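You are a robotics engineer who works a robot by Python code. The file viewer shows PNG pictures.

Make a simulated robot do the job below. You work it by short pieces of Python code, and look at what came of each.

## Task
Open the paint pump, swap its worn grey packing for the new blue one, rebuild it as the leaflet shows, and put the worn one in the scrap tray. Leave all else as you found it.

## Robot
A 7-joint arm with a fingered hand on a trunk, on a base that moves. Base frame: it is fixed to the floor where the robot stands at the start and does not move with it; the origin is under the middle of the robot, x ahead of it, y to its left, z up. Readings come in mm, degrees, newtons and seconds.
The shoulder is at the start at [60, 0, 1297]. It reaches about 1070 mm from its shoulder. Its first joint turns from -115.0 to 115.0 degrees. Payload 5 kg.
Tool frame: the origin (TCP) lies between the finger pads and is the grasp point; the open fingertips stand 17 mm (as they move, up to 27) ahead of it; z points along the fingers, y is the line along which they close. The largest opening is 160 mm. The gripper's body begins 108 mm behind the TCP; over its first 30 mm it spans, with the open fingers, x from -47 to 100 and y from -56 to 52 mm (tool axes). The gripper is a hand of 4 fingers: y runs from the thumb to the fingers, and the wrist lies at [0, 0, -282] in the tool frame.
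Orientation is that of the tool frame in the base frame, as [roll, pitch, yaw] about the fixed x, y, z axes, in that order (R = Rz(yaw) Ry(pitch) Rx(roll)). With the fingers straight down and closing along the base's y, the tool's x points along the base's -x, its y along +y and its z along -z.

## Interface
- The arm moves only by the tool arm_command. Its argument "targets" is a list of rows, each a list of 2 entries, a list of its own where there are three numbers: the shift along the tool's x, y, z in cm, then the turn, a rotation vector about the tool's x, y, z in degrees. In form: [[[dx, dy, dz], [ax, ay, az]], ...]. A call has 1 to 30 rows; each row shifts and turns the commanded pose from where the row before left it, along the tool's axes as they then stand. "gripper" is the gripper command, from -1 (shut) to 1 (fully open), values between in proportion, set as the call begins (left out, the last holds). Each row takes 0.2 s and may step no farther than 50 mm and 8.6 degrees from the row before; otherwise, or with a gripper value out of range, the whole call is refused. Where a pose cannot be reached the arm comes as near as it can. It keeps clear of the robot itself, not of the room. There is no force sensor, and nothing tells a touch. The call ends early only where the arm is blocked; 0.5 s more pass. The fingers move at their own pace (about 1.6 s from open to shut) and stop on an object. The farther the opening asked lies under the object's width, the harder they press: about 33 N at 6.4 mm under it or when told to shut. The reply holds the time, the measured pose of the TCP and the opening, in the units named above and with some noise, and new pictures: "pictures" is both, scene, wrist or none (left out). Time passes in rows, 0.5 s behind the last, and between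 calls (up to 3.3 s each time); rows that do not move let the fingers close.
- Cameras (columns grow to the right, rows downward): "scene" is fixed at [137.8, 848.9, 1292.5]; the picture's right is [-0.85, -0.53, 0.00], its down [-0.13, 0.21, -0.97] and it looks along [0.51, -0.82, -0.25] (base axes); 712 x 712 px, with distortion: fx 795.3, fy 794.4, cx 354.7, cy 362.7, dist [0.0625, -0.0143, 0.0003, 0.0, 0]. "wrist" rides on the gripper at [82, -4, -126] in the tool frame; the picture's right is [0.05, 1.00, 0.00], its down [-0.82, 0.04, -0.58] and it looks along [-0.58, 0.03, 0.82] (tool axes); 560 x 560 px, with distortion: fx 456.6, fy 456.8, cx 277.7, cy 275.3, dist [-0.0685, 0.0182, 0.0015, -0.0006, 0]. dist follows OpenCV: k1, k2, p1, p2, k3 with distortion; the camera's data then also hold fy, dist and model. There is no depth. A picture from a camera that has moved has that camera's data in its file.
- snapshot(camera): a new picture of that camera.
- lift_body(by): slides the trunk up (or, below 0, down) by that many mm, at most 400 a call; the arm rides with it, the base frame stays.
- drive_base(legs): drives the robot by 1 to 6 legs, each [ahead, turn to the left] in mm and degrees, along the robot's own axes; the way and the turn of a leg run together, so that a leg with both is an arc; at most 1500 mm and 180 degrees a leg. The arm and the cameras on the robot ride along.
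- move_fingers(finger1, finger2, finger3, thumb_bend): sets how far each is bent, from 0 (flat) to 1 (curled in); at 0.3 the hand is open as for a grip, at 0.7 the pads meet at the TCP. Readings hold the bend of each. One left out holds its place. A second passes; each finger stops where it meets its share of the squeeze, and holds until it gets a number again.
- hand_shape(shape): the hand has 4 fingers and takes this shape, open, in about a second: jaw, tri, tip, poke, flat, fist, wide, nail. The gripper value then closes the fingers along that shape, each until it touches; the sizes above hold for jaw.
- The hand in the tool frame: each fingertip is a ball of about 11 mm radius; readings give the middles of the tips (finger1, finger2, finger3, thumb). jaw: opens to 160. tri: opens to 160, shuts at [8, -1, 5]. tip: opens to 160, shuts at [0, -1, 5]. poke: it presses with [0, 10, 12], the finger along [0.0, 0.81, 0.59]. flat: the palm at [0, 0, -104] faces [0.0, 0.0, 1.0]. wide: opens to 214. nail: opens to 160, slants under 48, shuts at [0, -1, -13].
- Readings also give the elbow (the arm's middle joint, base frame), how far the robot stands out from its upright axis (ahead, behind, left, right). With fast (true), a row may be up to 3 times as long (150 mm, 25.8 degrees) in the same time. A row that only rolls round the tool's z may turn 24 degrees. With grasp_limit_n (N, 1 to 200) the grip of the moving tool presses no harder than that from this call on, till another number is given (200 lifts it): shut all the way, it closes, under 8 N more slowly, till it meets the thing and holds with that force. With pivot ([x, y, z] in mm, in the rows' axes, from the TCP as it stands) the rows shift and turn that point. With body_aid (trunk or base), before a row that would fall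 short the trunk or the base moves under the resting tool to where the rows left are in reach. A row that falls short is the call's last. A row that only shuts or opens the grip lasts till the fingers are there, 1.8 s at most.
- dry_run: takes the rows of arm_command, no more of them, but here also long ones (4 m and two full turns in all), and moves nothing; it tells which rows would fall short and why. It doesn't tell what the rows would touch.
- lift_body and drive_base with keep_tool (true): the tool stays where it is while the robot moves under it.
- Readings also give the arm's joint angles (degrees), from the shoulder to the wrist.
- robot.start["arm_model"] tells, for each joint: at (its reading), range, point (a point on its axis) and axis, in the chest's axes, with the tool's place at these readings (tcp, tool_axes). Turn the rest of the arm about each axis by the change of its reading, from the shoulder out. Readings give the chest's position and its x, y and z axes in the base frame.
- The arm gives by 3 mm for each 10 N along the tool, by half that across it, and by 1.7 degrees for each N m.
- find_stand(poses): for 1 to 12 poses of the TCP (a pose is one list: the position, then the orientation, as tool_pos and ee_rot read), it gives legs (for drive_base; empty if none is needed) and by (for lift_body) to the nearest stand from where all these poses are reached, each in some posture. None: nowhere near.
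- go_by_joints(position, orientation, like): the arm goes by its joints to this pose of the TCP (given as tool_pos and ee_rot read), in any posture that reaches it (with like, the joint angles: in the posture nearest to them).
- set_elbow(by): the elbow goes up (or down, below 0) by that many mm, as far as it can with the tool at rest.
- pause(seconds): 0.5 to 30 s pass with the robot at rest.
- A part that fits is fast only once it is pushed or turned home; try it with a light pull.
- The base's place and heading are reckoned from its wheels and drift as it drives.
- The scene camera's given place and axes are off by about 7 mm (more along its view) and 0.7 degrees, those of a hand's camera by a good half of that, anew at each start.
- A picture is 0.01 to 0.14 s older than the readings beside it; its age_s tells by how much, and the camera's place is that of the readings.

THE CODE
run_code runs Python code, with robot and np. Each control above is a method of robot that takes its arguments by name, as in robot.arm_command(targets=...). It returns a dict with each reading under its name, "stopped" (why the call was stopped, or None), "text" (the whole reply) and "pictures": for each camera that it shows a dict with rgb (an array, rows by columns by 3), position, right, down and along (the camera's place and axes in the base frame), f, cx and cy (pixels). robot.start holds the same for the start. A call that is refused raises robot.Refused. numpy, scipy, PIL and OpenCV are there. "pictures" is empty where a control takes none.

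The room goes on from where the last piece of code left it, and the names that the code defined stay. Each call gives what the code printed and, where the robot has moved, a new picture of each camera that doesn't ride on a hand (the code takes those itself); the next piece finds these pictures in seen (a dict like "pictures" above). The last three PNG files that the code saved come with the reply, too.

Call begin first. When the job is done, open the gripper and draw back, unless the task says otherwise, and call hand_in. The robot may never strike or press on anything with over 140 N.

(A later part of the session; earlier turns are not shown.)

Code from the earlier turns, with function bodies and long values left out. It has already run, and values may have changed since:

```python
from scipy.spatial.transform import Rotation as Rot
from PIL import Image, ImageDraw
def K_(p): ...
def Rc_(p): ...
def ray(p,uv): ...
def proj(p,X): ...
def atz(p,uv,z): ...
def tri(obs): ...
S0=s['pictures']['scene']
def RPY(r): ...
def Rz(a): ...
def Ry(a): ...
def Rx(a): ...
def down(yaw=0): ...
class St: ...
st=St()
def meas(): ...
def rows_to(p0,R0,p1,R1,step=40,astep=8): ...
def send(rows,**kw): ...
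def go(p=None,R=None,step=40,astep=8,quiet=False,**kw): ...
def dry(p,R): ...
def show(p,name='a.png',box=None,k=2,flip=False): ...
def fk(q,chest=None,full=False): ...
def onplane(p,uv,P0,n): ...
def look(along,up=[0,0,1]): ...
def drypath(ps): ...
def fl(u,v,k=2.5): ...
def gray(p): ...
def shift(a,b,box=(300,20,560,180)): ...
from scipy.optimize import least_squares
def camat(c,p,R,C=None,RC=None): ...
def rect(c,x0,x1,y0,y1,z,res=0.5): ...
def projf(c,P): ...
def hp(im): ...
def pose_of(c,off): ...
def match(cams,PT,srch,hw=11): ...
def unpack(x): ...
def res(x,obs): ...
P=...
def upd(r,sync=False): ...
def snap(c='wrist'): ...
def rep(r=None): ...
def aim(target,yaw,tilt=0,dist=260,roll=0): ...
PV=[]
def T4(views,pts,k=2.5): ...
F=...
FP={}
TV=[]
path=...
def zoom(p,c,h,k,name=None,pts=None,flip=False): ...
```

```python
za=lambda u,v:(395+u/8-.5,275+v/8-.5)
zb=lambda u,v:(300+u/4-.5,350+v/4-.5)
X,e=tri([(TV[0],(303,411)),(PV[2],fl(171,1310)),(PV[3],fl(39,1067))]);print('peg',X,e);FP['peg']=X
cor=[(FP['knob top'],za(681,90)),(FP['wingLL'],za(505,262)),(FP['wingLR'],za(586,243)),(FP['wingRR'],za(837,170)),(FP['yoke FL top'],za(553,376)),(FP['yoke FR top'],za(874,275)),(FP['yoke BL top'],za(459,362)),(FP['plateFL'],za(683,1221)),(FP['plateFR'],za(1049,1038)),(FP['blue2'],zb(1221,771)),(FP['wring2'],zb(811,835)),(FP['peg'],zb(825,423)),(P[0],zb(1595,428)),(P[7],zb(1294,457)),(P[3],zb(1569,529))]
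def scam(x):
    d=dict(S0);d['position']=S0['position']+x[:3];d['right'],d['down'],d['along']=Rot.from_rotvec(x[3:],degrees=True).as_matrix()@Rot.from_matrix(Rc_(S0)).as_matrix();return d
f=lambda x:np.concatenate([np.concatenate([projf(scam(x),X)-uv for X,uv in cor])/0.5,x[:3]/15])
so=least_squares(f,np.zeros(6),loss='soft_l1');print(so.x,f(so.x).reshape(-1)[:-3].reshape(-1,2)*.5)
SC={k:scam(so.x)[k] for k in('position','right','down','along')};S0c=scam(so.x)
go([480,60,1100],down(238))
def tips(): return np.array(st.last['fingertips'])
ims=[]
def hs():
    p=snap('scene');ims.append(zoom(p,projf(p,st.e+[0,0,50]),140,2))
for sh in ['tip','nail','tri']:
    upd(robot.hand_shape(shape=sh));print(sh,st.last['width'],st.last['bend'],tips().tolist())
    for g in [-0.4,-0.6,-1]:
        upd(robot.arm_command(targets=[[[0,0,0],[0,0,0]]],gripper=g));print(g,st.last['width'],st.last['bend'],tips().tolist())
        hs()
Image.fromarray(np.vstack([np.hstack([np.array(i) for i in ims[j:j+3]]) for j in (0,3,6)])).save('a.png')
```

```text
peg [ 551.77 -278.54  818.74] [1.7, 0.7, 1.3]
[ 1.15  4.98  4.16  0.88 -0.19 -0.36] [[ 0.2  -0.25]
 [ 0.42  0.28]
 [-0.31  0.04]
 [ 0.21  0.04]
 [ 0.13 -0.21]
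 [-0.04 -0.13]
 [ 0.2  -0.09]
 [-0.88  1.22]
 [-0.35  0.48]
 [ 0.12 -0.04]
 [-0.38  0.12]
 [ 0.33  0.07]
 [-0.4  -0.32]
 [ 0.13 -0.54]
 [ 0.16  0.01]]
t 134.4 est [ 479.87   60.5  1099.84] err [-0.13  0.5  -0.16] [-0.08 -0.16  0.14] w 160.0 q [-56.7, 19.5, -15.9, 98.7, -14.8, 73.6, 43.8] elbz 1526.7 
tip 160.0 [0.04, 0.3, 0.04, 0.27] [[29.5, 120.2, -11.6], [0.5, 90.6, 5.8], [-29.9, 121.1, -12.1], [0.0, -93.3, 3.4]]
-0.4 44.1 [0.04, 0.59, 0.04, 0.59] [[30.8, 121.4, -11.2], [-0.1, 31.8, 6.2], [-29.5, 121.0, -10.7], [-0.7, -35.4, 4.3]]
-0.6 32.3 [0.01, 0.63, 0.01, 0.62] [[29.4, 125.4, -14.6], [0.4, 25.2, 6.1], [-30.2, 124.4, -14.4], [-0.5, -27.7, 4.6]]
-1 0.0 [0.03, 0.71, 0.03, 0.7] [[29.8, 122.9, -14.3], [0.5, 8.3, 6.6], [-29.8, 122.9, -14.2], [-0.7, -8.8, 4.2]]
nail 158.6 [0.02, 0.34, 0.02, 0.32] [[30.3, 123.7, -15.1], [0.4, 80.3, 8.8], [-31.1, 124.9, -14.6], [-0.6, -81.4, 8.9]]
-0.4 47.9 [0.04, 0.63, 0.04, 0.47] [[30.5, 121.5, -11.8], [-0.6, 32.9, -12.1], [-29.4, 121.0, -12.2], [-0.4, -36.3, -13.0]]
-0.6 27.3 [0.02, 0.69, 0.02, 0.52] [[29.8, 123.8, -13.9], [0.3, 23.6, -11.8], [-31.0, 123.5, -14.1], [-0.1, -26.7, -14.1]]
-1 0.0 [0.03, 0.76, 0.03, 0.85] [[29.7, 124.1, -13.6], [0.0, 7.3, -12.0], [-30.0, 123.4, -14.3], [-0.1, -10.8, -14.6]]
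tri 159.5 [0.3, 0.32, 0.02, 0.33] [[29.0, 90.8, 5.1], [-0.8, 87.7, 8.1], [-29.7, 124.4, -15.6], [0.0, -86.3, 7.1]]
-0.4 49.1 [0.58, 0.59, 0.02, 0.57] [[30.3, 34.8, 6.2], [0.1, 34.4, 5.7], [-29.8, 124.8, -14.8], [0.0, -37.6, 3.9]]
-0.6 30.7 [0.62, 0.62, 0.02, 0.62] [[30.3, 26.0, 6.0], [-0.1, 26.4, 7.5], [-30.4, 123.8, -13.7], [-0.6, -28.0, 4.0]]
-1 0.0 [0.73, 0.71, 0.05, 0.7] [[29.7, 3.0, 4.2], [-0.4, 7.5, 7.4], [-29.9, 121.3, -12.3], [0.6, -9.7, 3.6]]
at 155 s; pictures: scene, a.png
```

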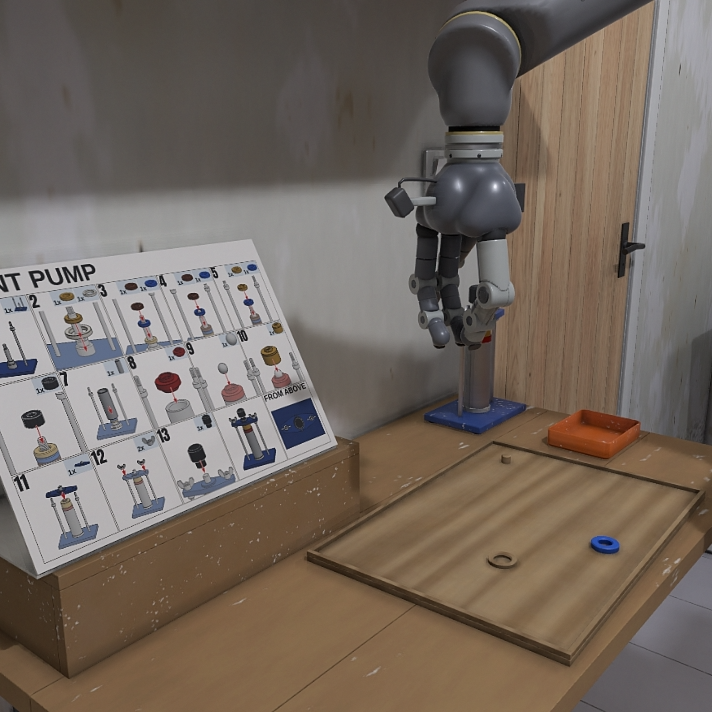

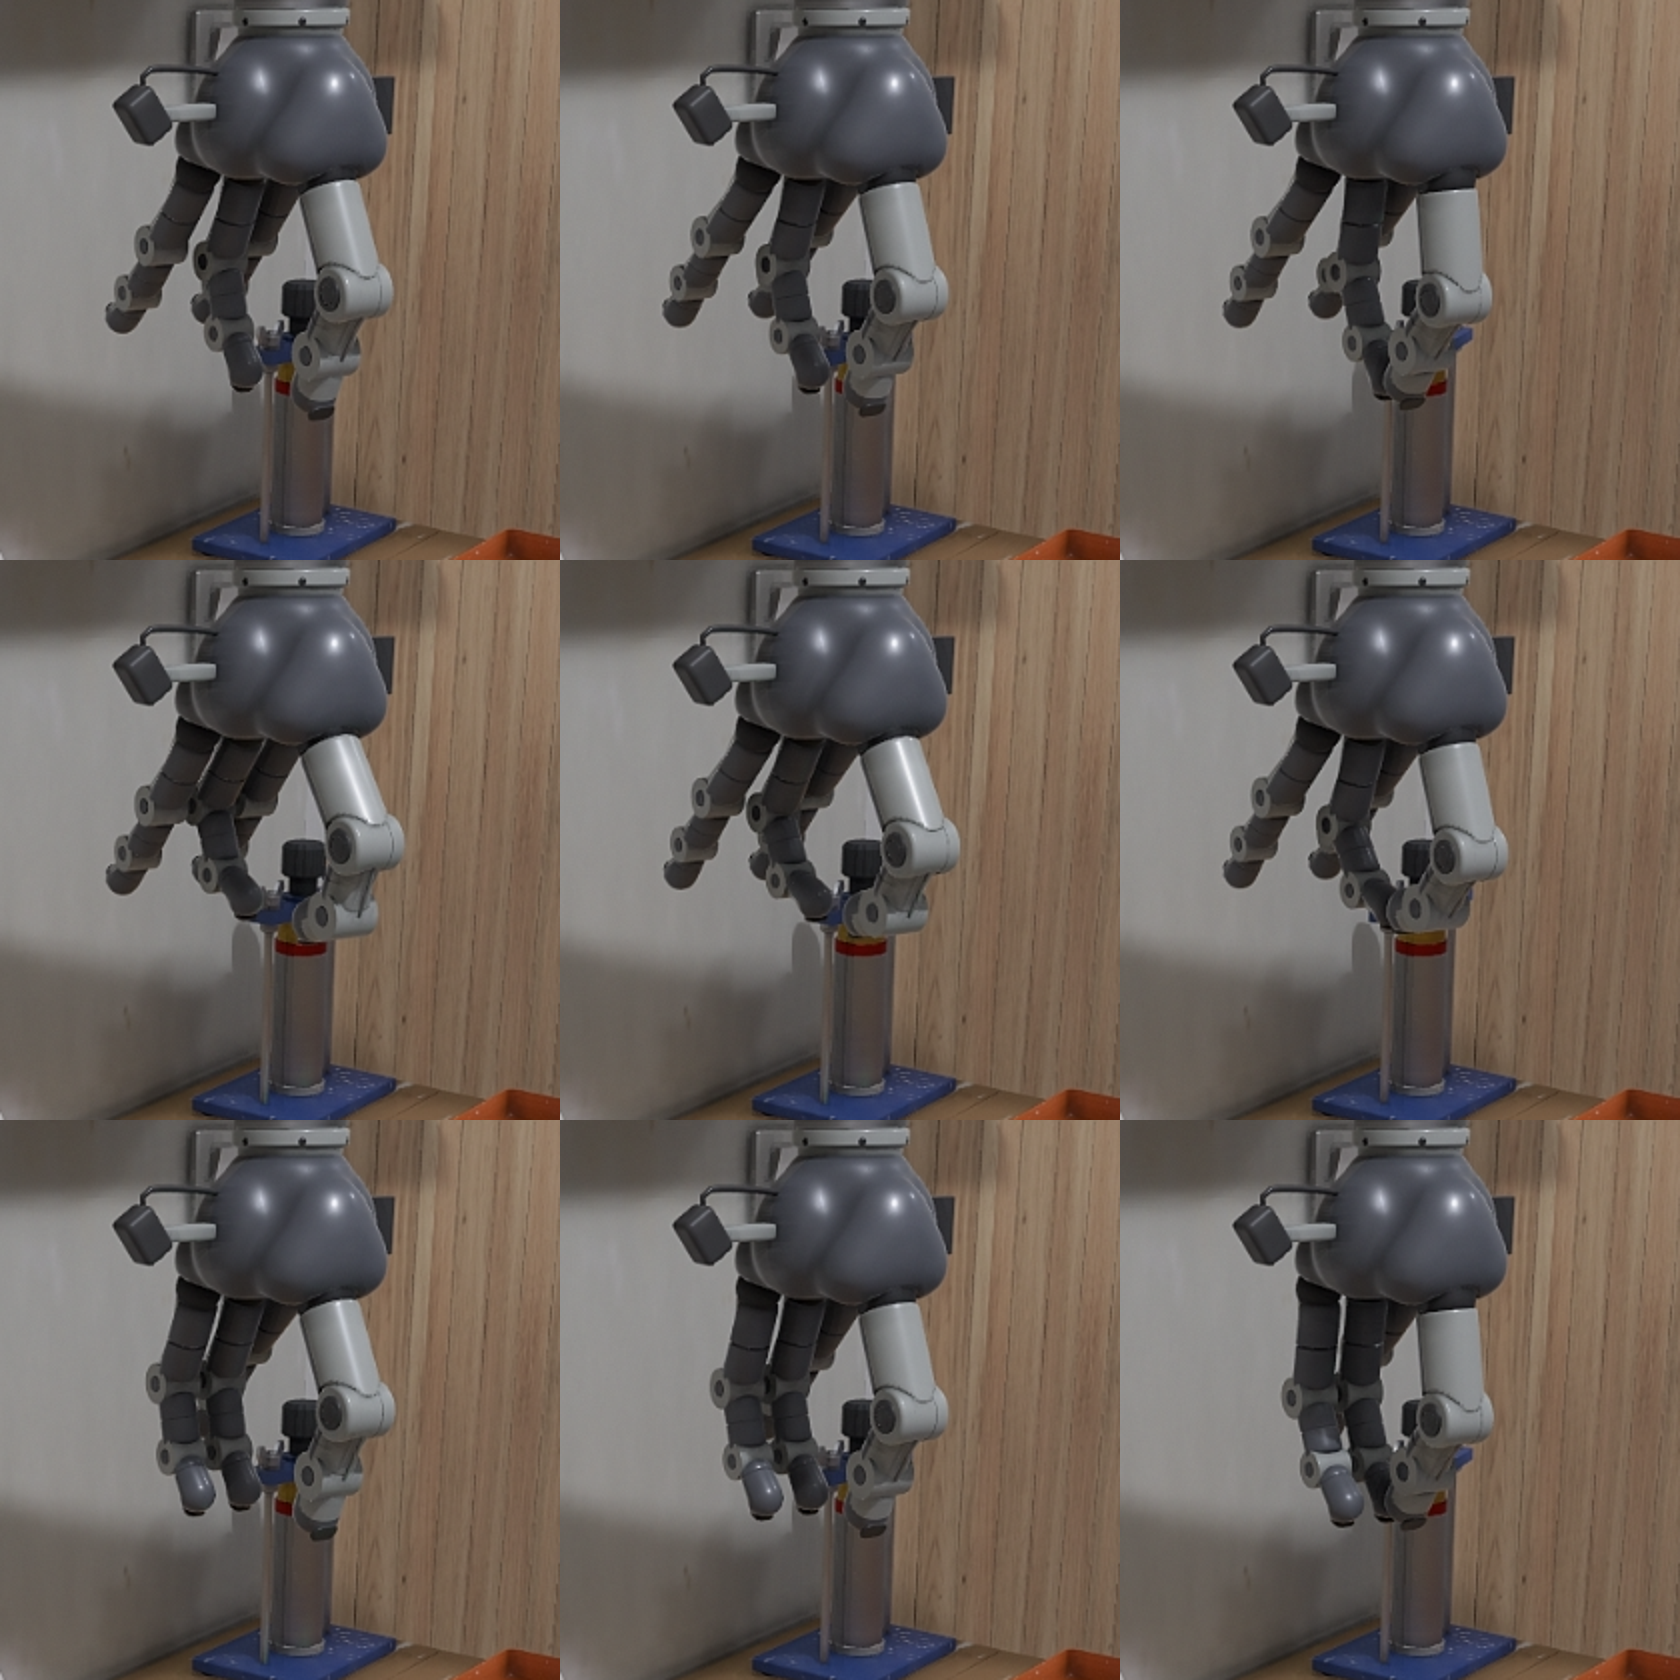

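```python
path=[([400,330,1130],down(297))]
if drypath(path): go(*path[0])
ims=[];wi=[]
def grip(g,**kw):
    return upd(robot.arm_command(targets=[[[0,0,0],[0,0,0]]],gripper=g,**kw))
def hs():
    p=snap('scene');ims.append(zoom(p,projf(p,st.e+[0,0,30]),100,4,pts=projf(p,tips()@st.eR.T+st.e)));wi.append(snap())
for sh in ['tip','nail']:
    upd(robot.hand_shape(shape=sh))
    for g in [-0.55,-0.9]:
        grip(g);upd(robot.pause(seconds=1));print(g,st.last['width'],st.last['bend'],tips().tolist())
        hs()
Image.fromarray(np.vstack([np.hstack([np.array(i) for i in ims[j:j+2]]) for j in (0,2)])).save('a.png')
Image.fromarray(np.vstack([np.hstack([i['rgb'] for i in wi[j:j+2]]) for j in (0,2)])).save('b.png')
```

```text
every row is in reach

t 157.1 est [ 399.38  331.18 1129.06] err [-0.62  1.18 -0.94] [-0.36  0.04 -0.11] w 0.0 q [-66.3, 42.2, 0.4, 57.1, -30.0, 97.2, 3.6] elbz 1434.3 
-0.55 37.7 [0.07, 0.61, 0.02, 0.6] [[30.5, 116.8, -8.7], [-0.2, 28.2, 5.5], [-30.4, 122.8, -14.0], [0.3, -30.8, 4.5]]
-0.9 7.3 [0.01, 0.68, 0.02, 0.68] [[29.9, 124.4, -14.4], [0.1, 13.9, 6.2], [-29.4, 124.0, -15.6], [0.1, -16.1, 4.4]]
-0.55 36.1 [0.02, 0.66, 0.01, 0.51] [[29.9, 123.3, -13.3], [-0.3, 27.5, -12.7], [-30.5, 124.4, -14.7], [0.0, -31.5, -13.6]]
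-0.9 8.4 [0.07, 0.73, 0.04, 0.59] [[30.1, 115.7, -8.4], [-0.4, 14.2, -12.3], [-29.5, 120.8, -9.9], [-0.8, -17.1, -13.9]]
at 172 s; pictures: scene, a.png, b.png
```

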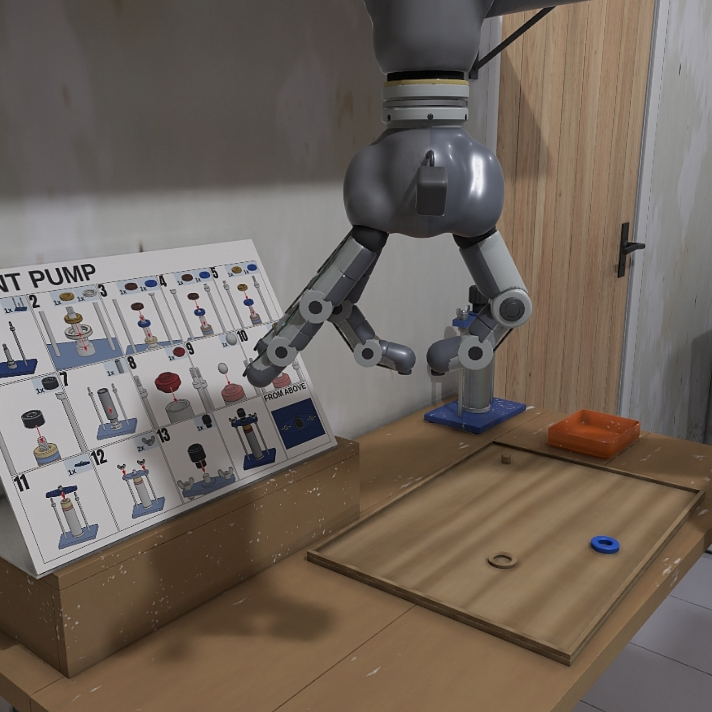

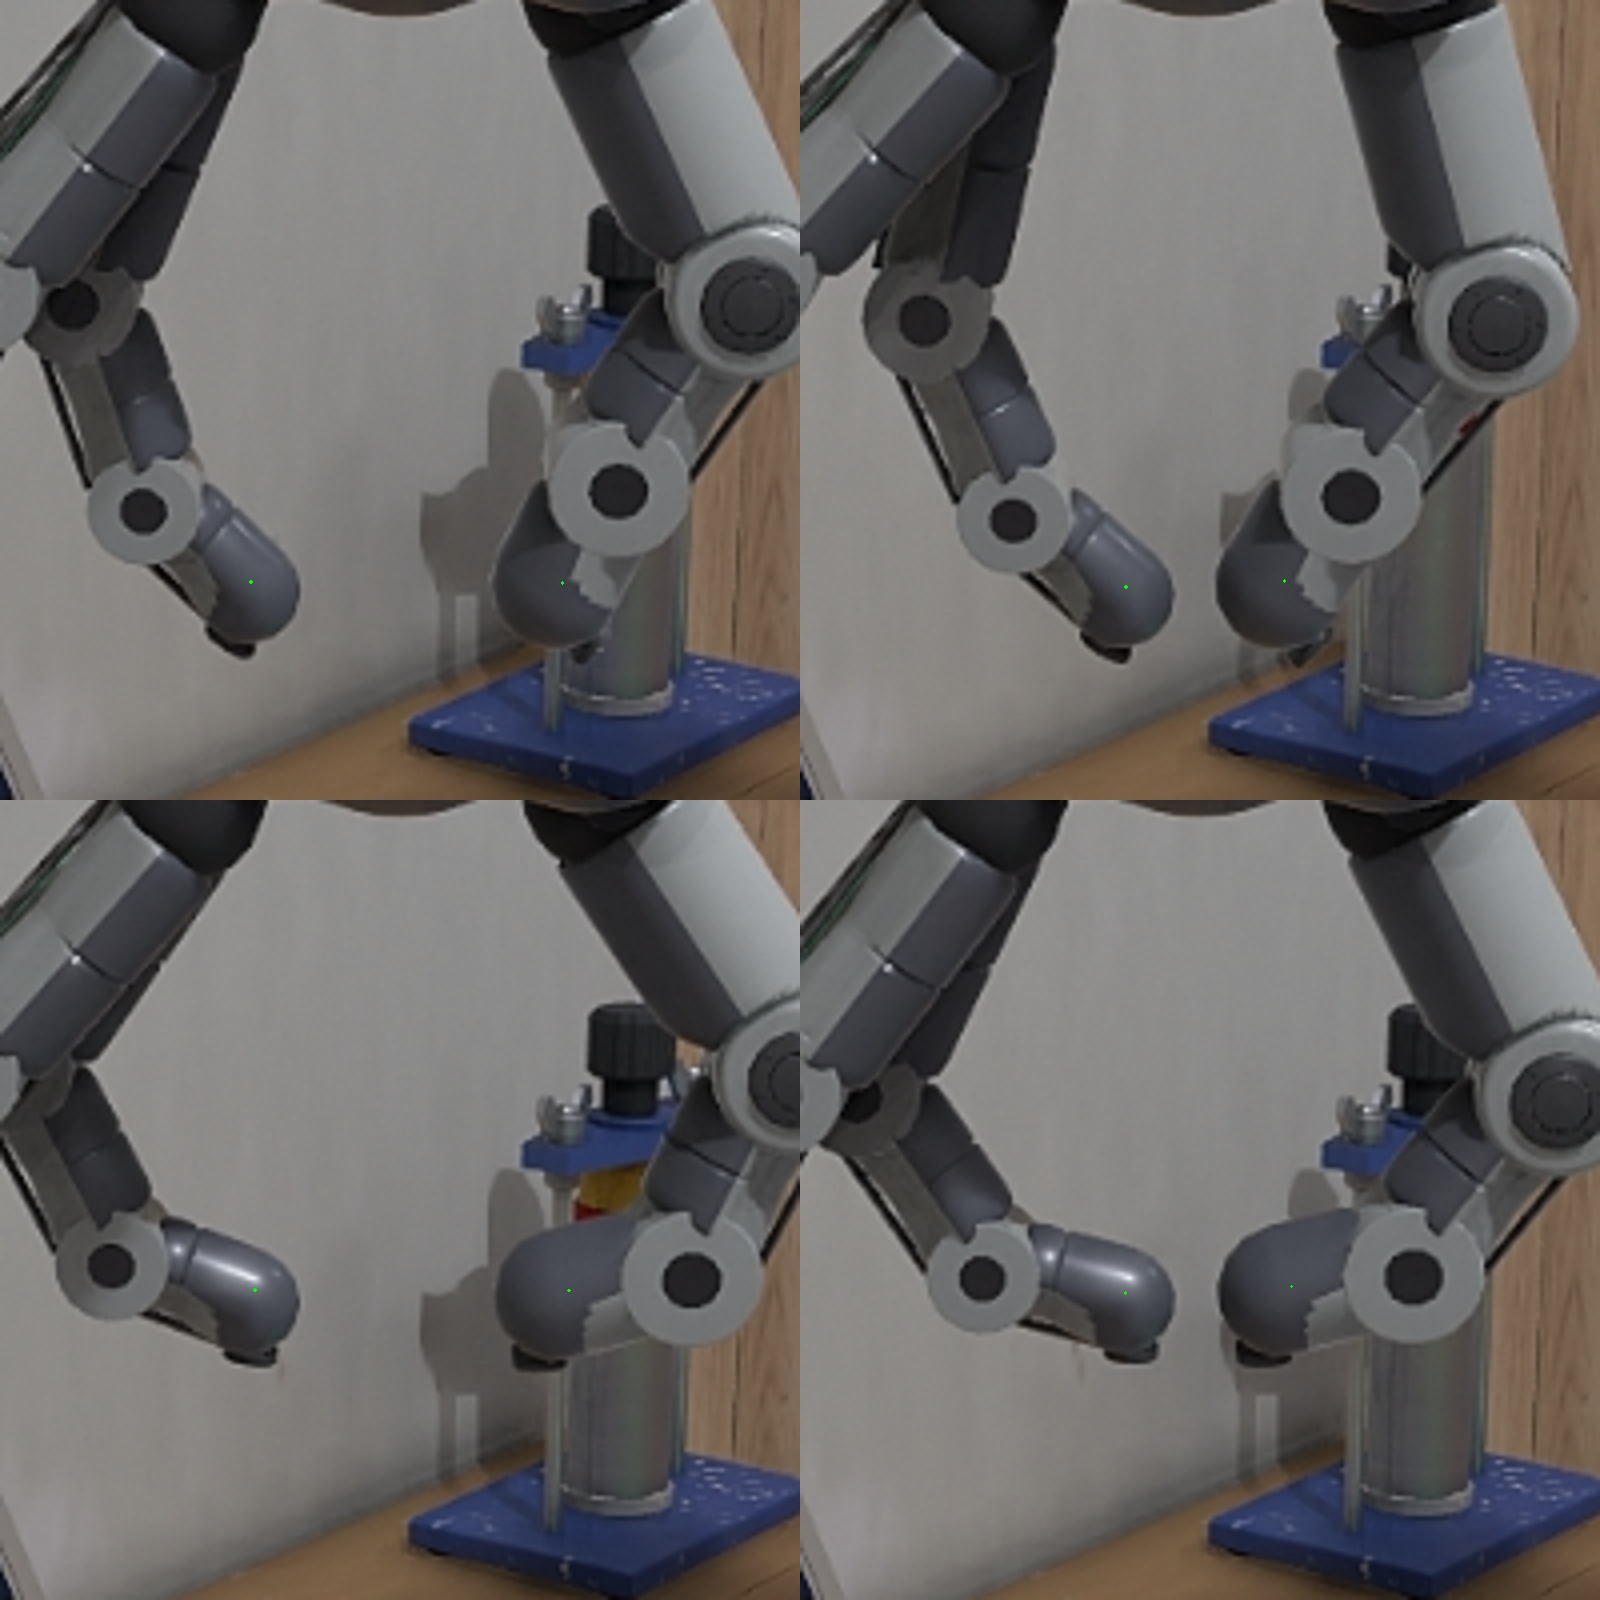

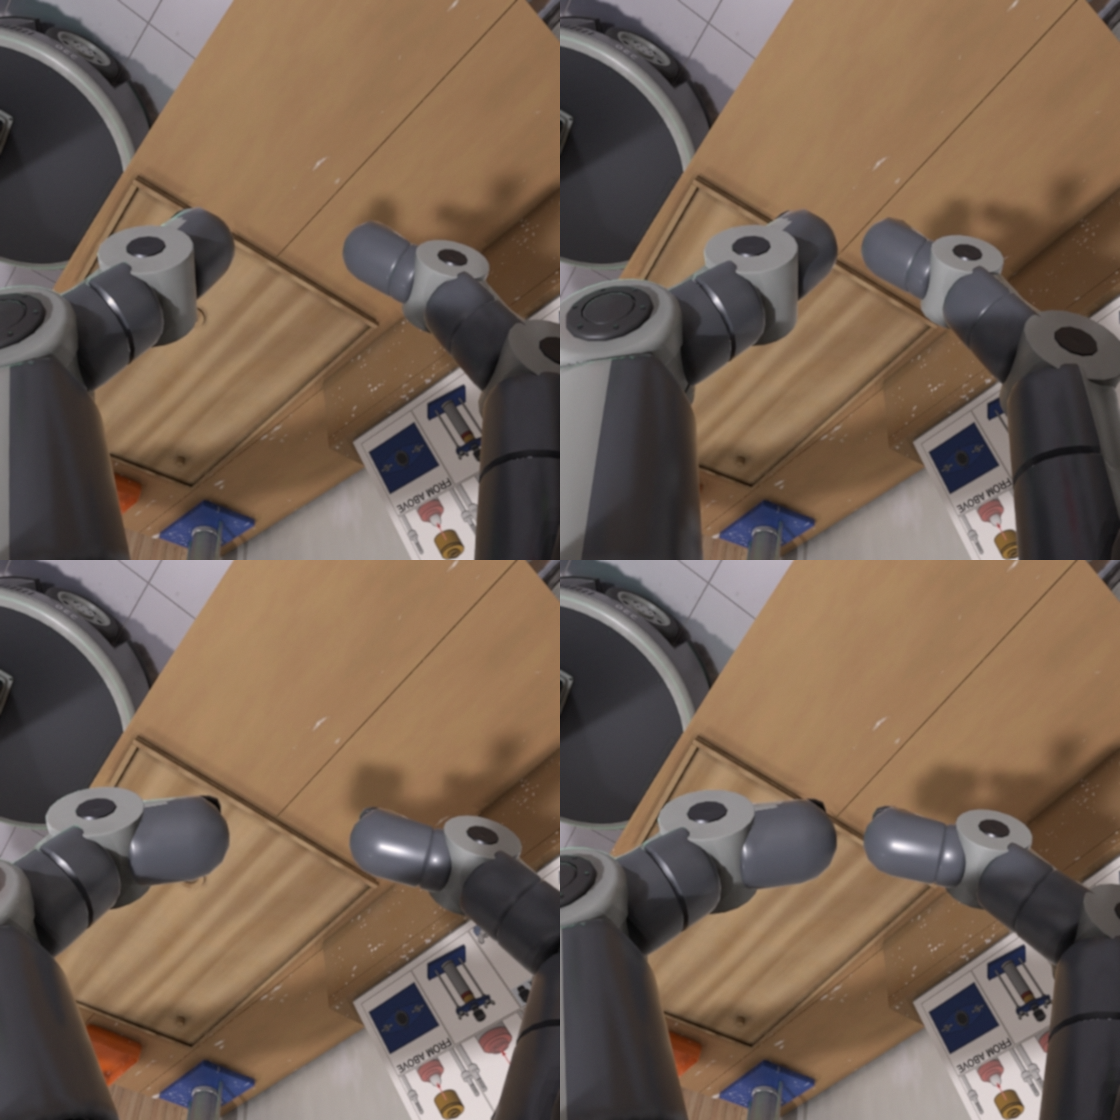

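```python
upd(robot.hand_shape(shape='jaw'))
ims=[];wi=[]
def mf(**kw):
    r=upd(robot.move_fingers(**kw));return r
def pt(): print(st.last['width'],st.last['shape'],st.last['bend'],tips().tolist())
def hs():
    p=snap('scene');ims.append(zoom(p,projf(p,st.e+[0,0,40]),130,3,pts=projf(p,tips()@st.eR.T+st.e)));wi.append(snap())
for b in [0.8,0.9,1.0]:
    mf(finger1=b,finger3=b);pt()
upd(robot.pause(seconds=1));pt();hs()
for b in [0.5,0.6,0.68]:
    mf(finger2=b,thumb_bend=b);pt();hs()
Image.fromarray(np.vstack([np.hstack([np.array(i) for i in ims[j:j+2]]) for j in (0,2)])).save('a.png')
Image.fromarray(np.vstack([np.hstack([i['rgb'] for i in wi[j:j+2]]) for j in (0,2)])).save('b.png')
```

```text
116.5 fingers [0.56, 0.3, 0.58, 0.31] [[30.0, 33.9, 14.5], [-0.2, 90.2, 7.3], [-30.5, 31.0, 11.8], [0.3, -93.1, 4.5]]
72.3 fingers [0.81, 0.3, 0.8, 0.31] [[30.6, -13.2, -8.4], [-0.2, 90.2, 7.3], [-29.9, -11.8, -8.7], [0.5, -94.3, 3.6]]
68.2 fingers [0.93, 0.3, 0.92, 0.31] [[30.2, -26.1, -34.5], [-0.2, 90.2, 7.3], [-30.2, -25.1, -34.1], [0.5, -94.3, 3.6]]
78.1 fingers [1.0, 0.3, 1.0, 0.31] [[29.7, -25.2, -52.4], [-0.2, 90.2, 7.3], [-29.7, -25.1, -51.7], [0.5, -94.3, 3.6]]
68.8 fingers [1.0, 0.43, 1.0, 0.33] [[30.4, -24.5, -53.0], [0.0, 64.9, 9.2], [-30.7, -25.3, -52.8], [-0.1, -75.7, 6.9]]
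56.1 fingers [1.0, 0.6, 1.0, 0.35] [[30.4, -24.5, -53.0], [0.2, 30.4, 6.6], [-30.7, -25.3, -52.8], [-1.0, -45.7, 8.0]]
46.9 fingers [1.0, 0.68, 1.0, 0.39] [[30.4, -24.5, -53.0], [0.5, 14.5, 6.6], [-30.7, -25.3, -52.8], [0.4, -12.5, 0.2]]
at 182 s; pictures: scene, a.png, b.png
```

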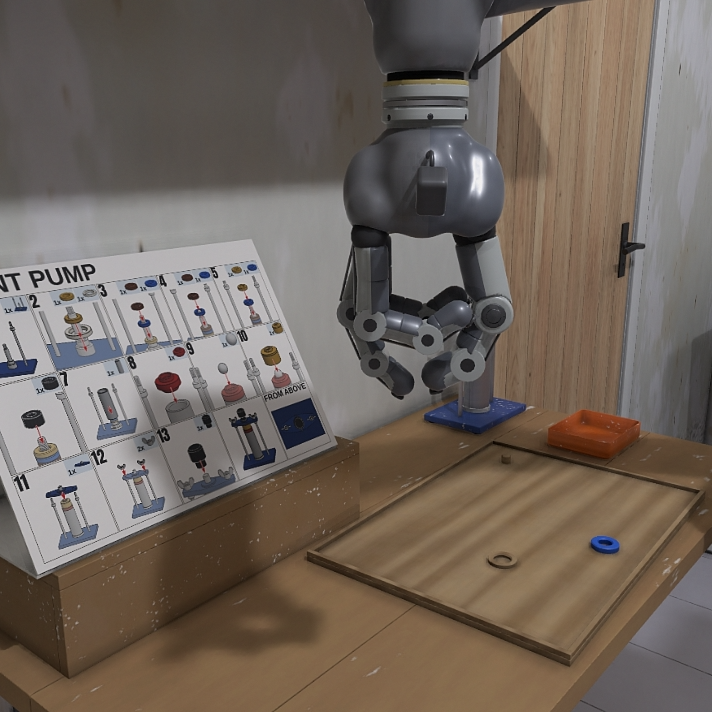

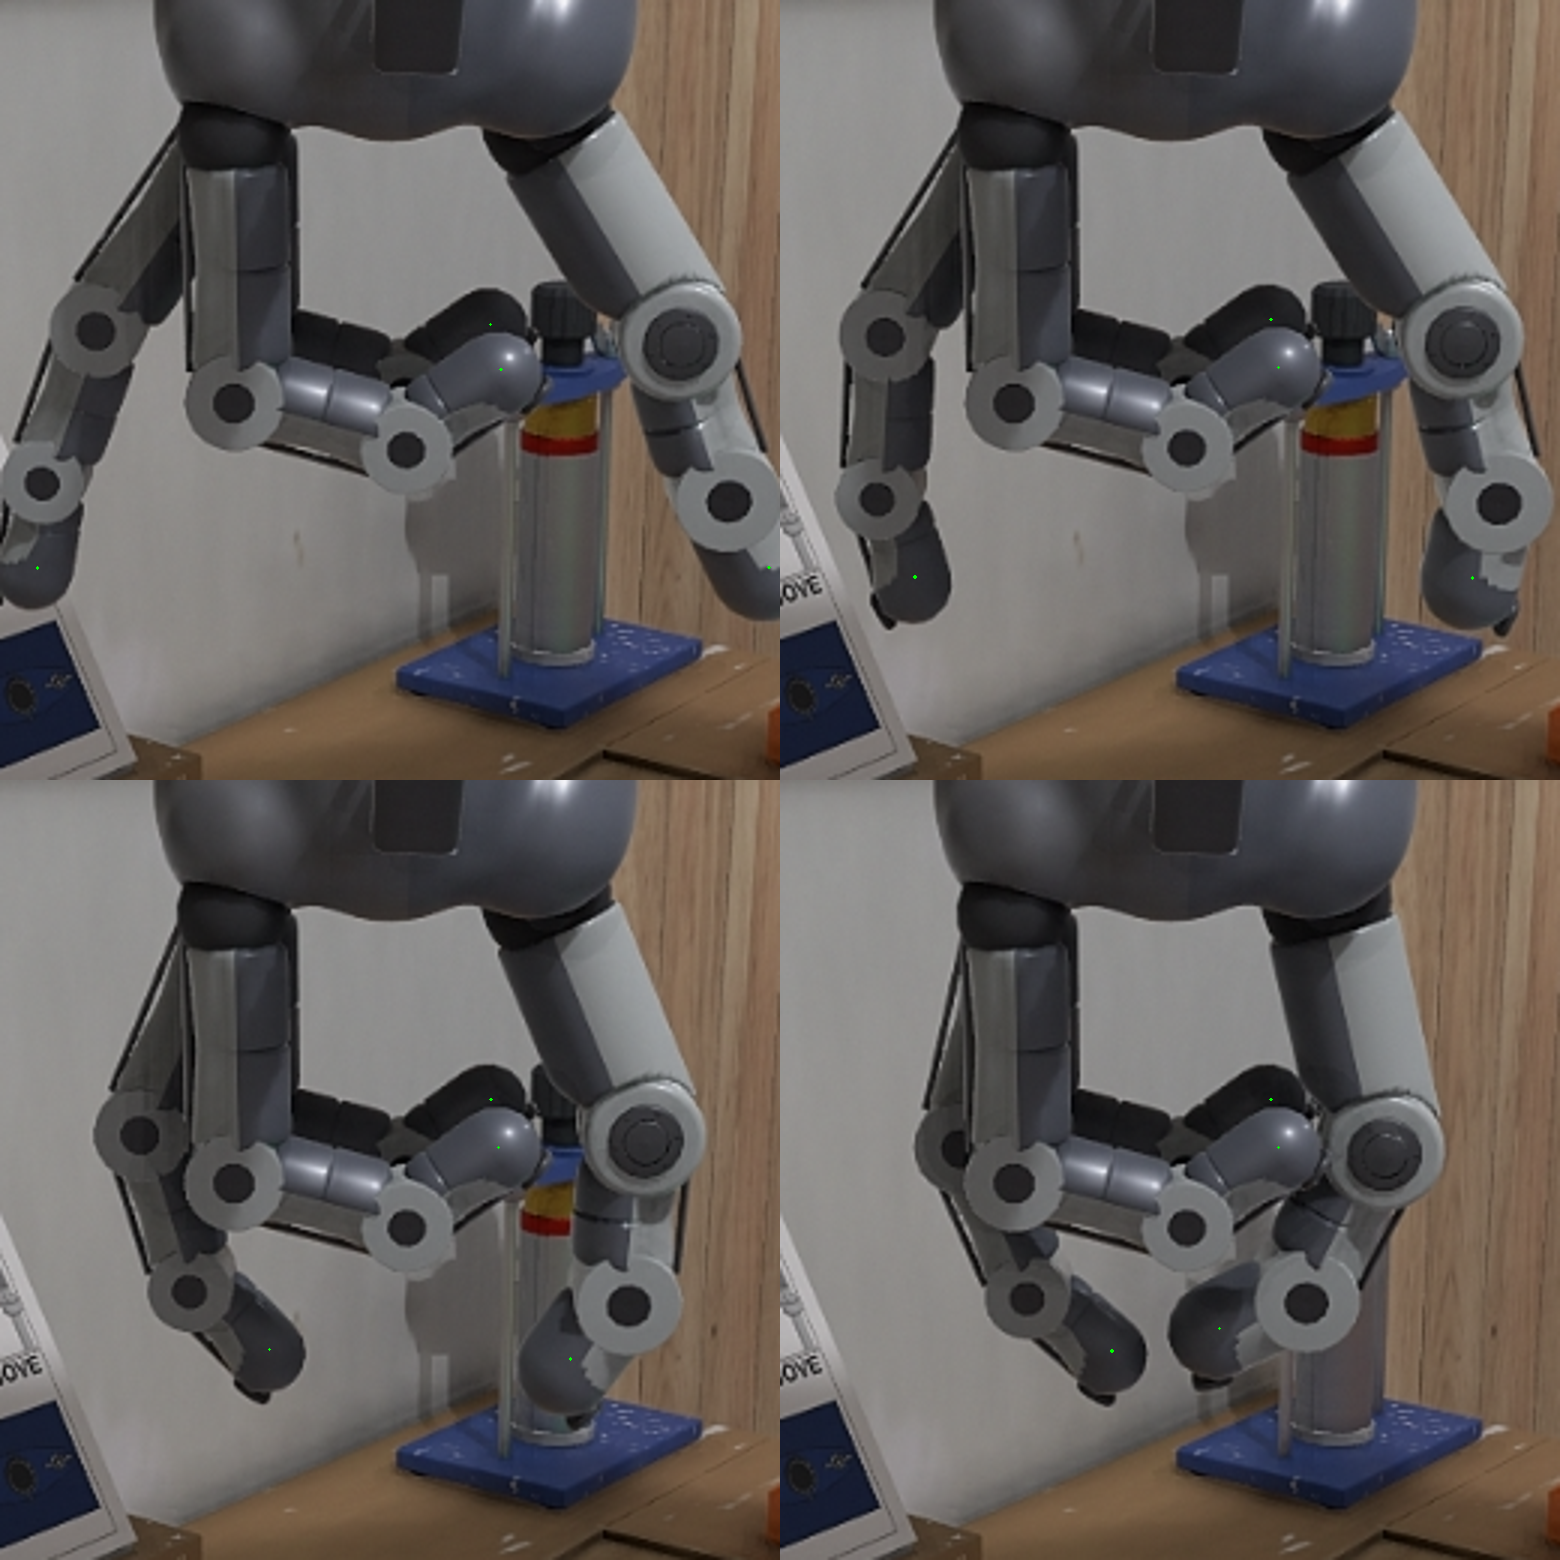

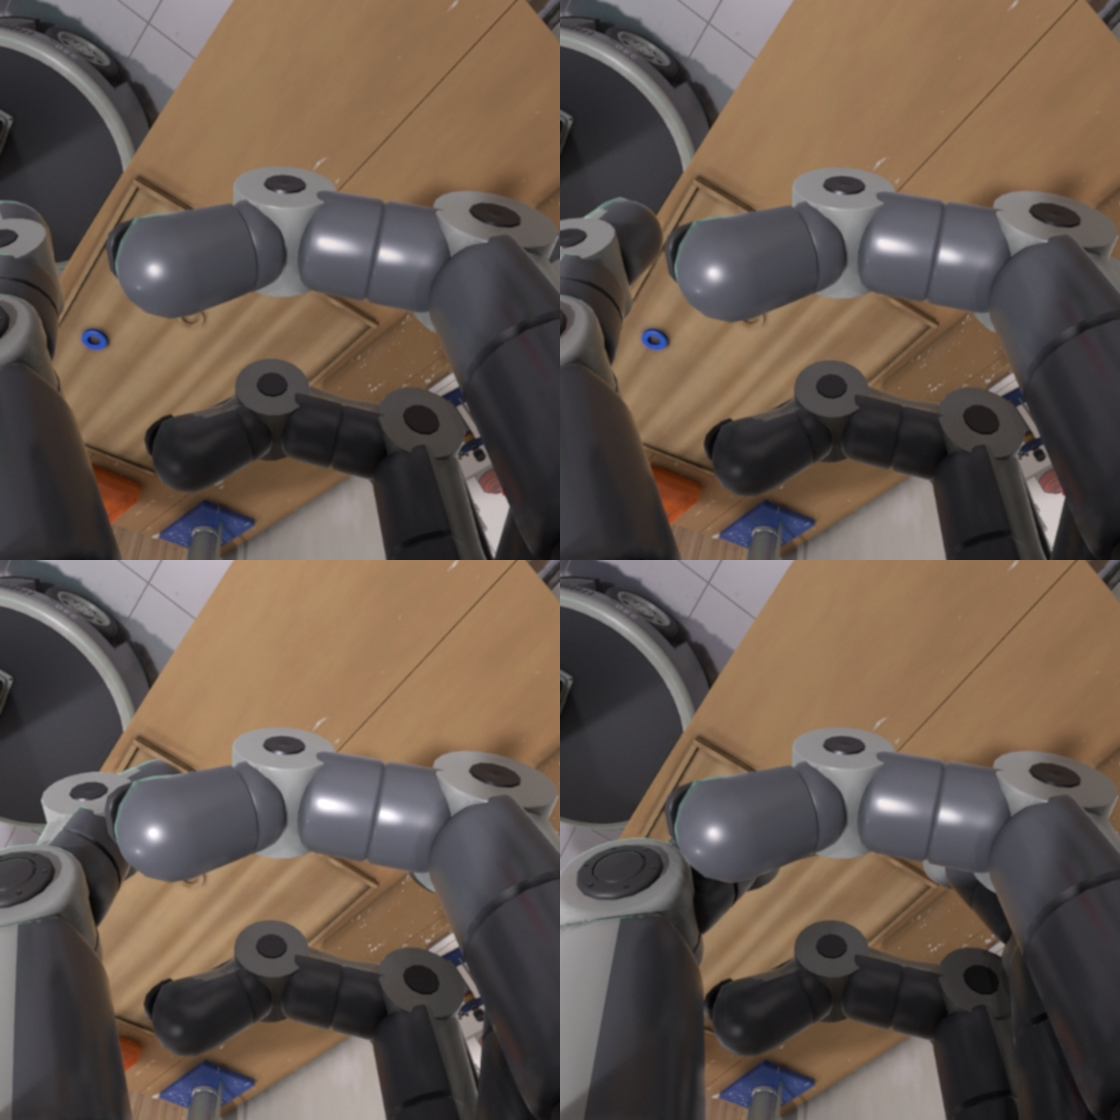

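```python
upd(robot.hand_shape(shape='tip'))
def gv(w): return w/80-1
grip(gv(55));pt()
PU={'o':np.array([688.8,-478.5,0.]),'a':-8.4}
def W(u,v,z): return PU['o']+Rz(PU['a'])@np.array([u,v,z],float)
def toP(X): return Rz(-PU['a'])@(np.array(X,float)-PU['o'])
def circ(c,r,n=48,R=None):
    t=np.linspace(0,2*np.pi,n,endpoint=False);q=np.stack([r*np.cos(t),r*np.sin(t),0*t],1)
    if R is not None:q=q@R.T
    return np.array(c,float)+q
def ov(p,X,h,k,curves=(),name=None,flip=True):
    pts=projf(p,np.vstack(curves)) if len(curves) else None
    return zoom(p,projf(p,X),h,k,name,pts,flip)
def tile(ims,name,n=2):
    ims=[np.array(i) for i in ims]
    while len(ims)%n: ims.append(ims[0]*0)
    Image.fromarray(np.vstack([np.hstack(ims[j:j+n]) for j in range(0,len(ims),n)])).save(name)
cv=[circ(W(0,0,1049.5),16),circ(W(0,0,1045),19),circ(W(0,0,1021),19),circ(W(0,0,1000),12),circ(W(0,0,1000),19)]
for s_ in(55,-55): cv+=[circ(W(0,s_,997),7.5,24),circ(W(0,s_,1008),7.5,24),circ(W(0,s_,1012.5),3,12),circ(W(0,s_,980),7,24)]
cv+=[circ(W(0,0,962),22),circ(W(0,0,951),22)]
tile([ov(v,W(0,0,1000),140,3,cv) for v in PV],'a.png')
ov(PV[0],W(0,0,1000),135,6,cv,'b.png')
```

```text
52.3 tip [0.04, 0.57, 0.05, 0.57] [[29.5, 121.6, -13.0], [0.3, 37.5, 6.0], [-29.6, 119.5, -9.2], [-0.5, -39.2, 3.9]]
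at 185 s; pictures: scene, a.png, b.png
```

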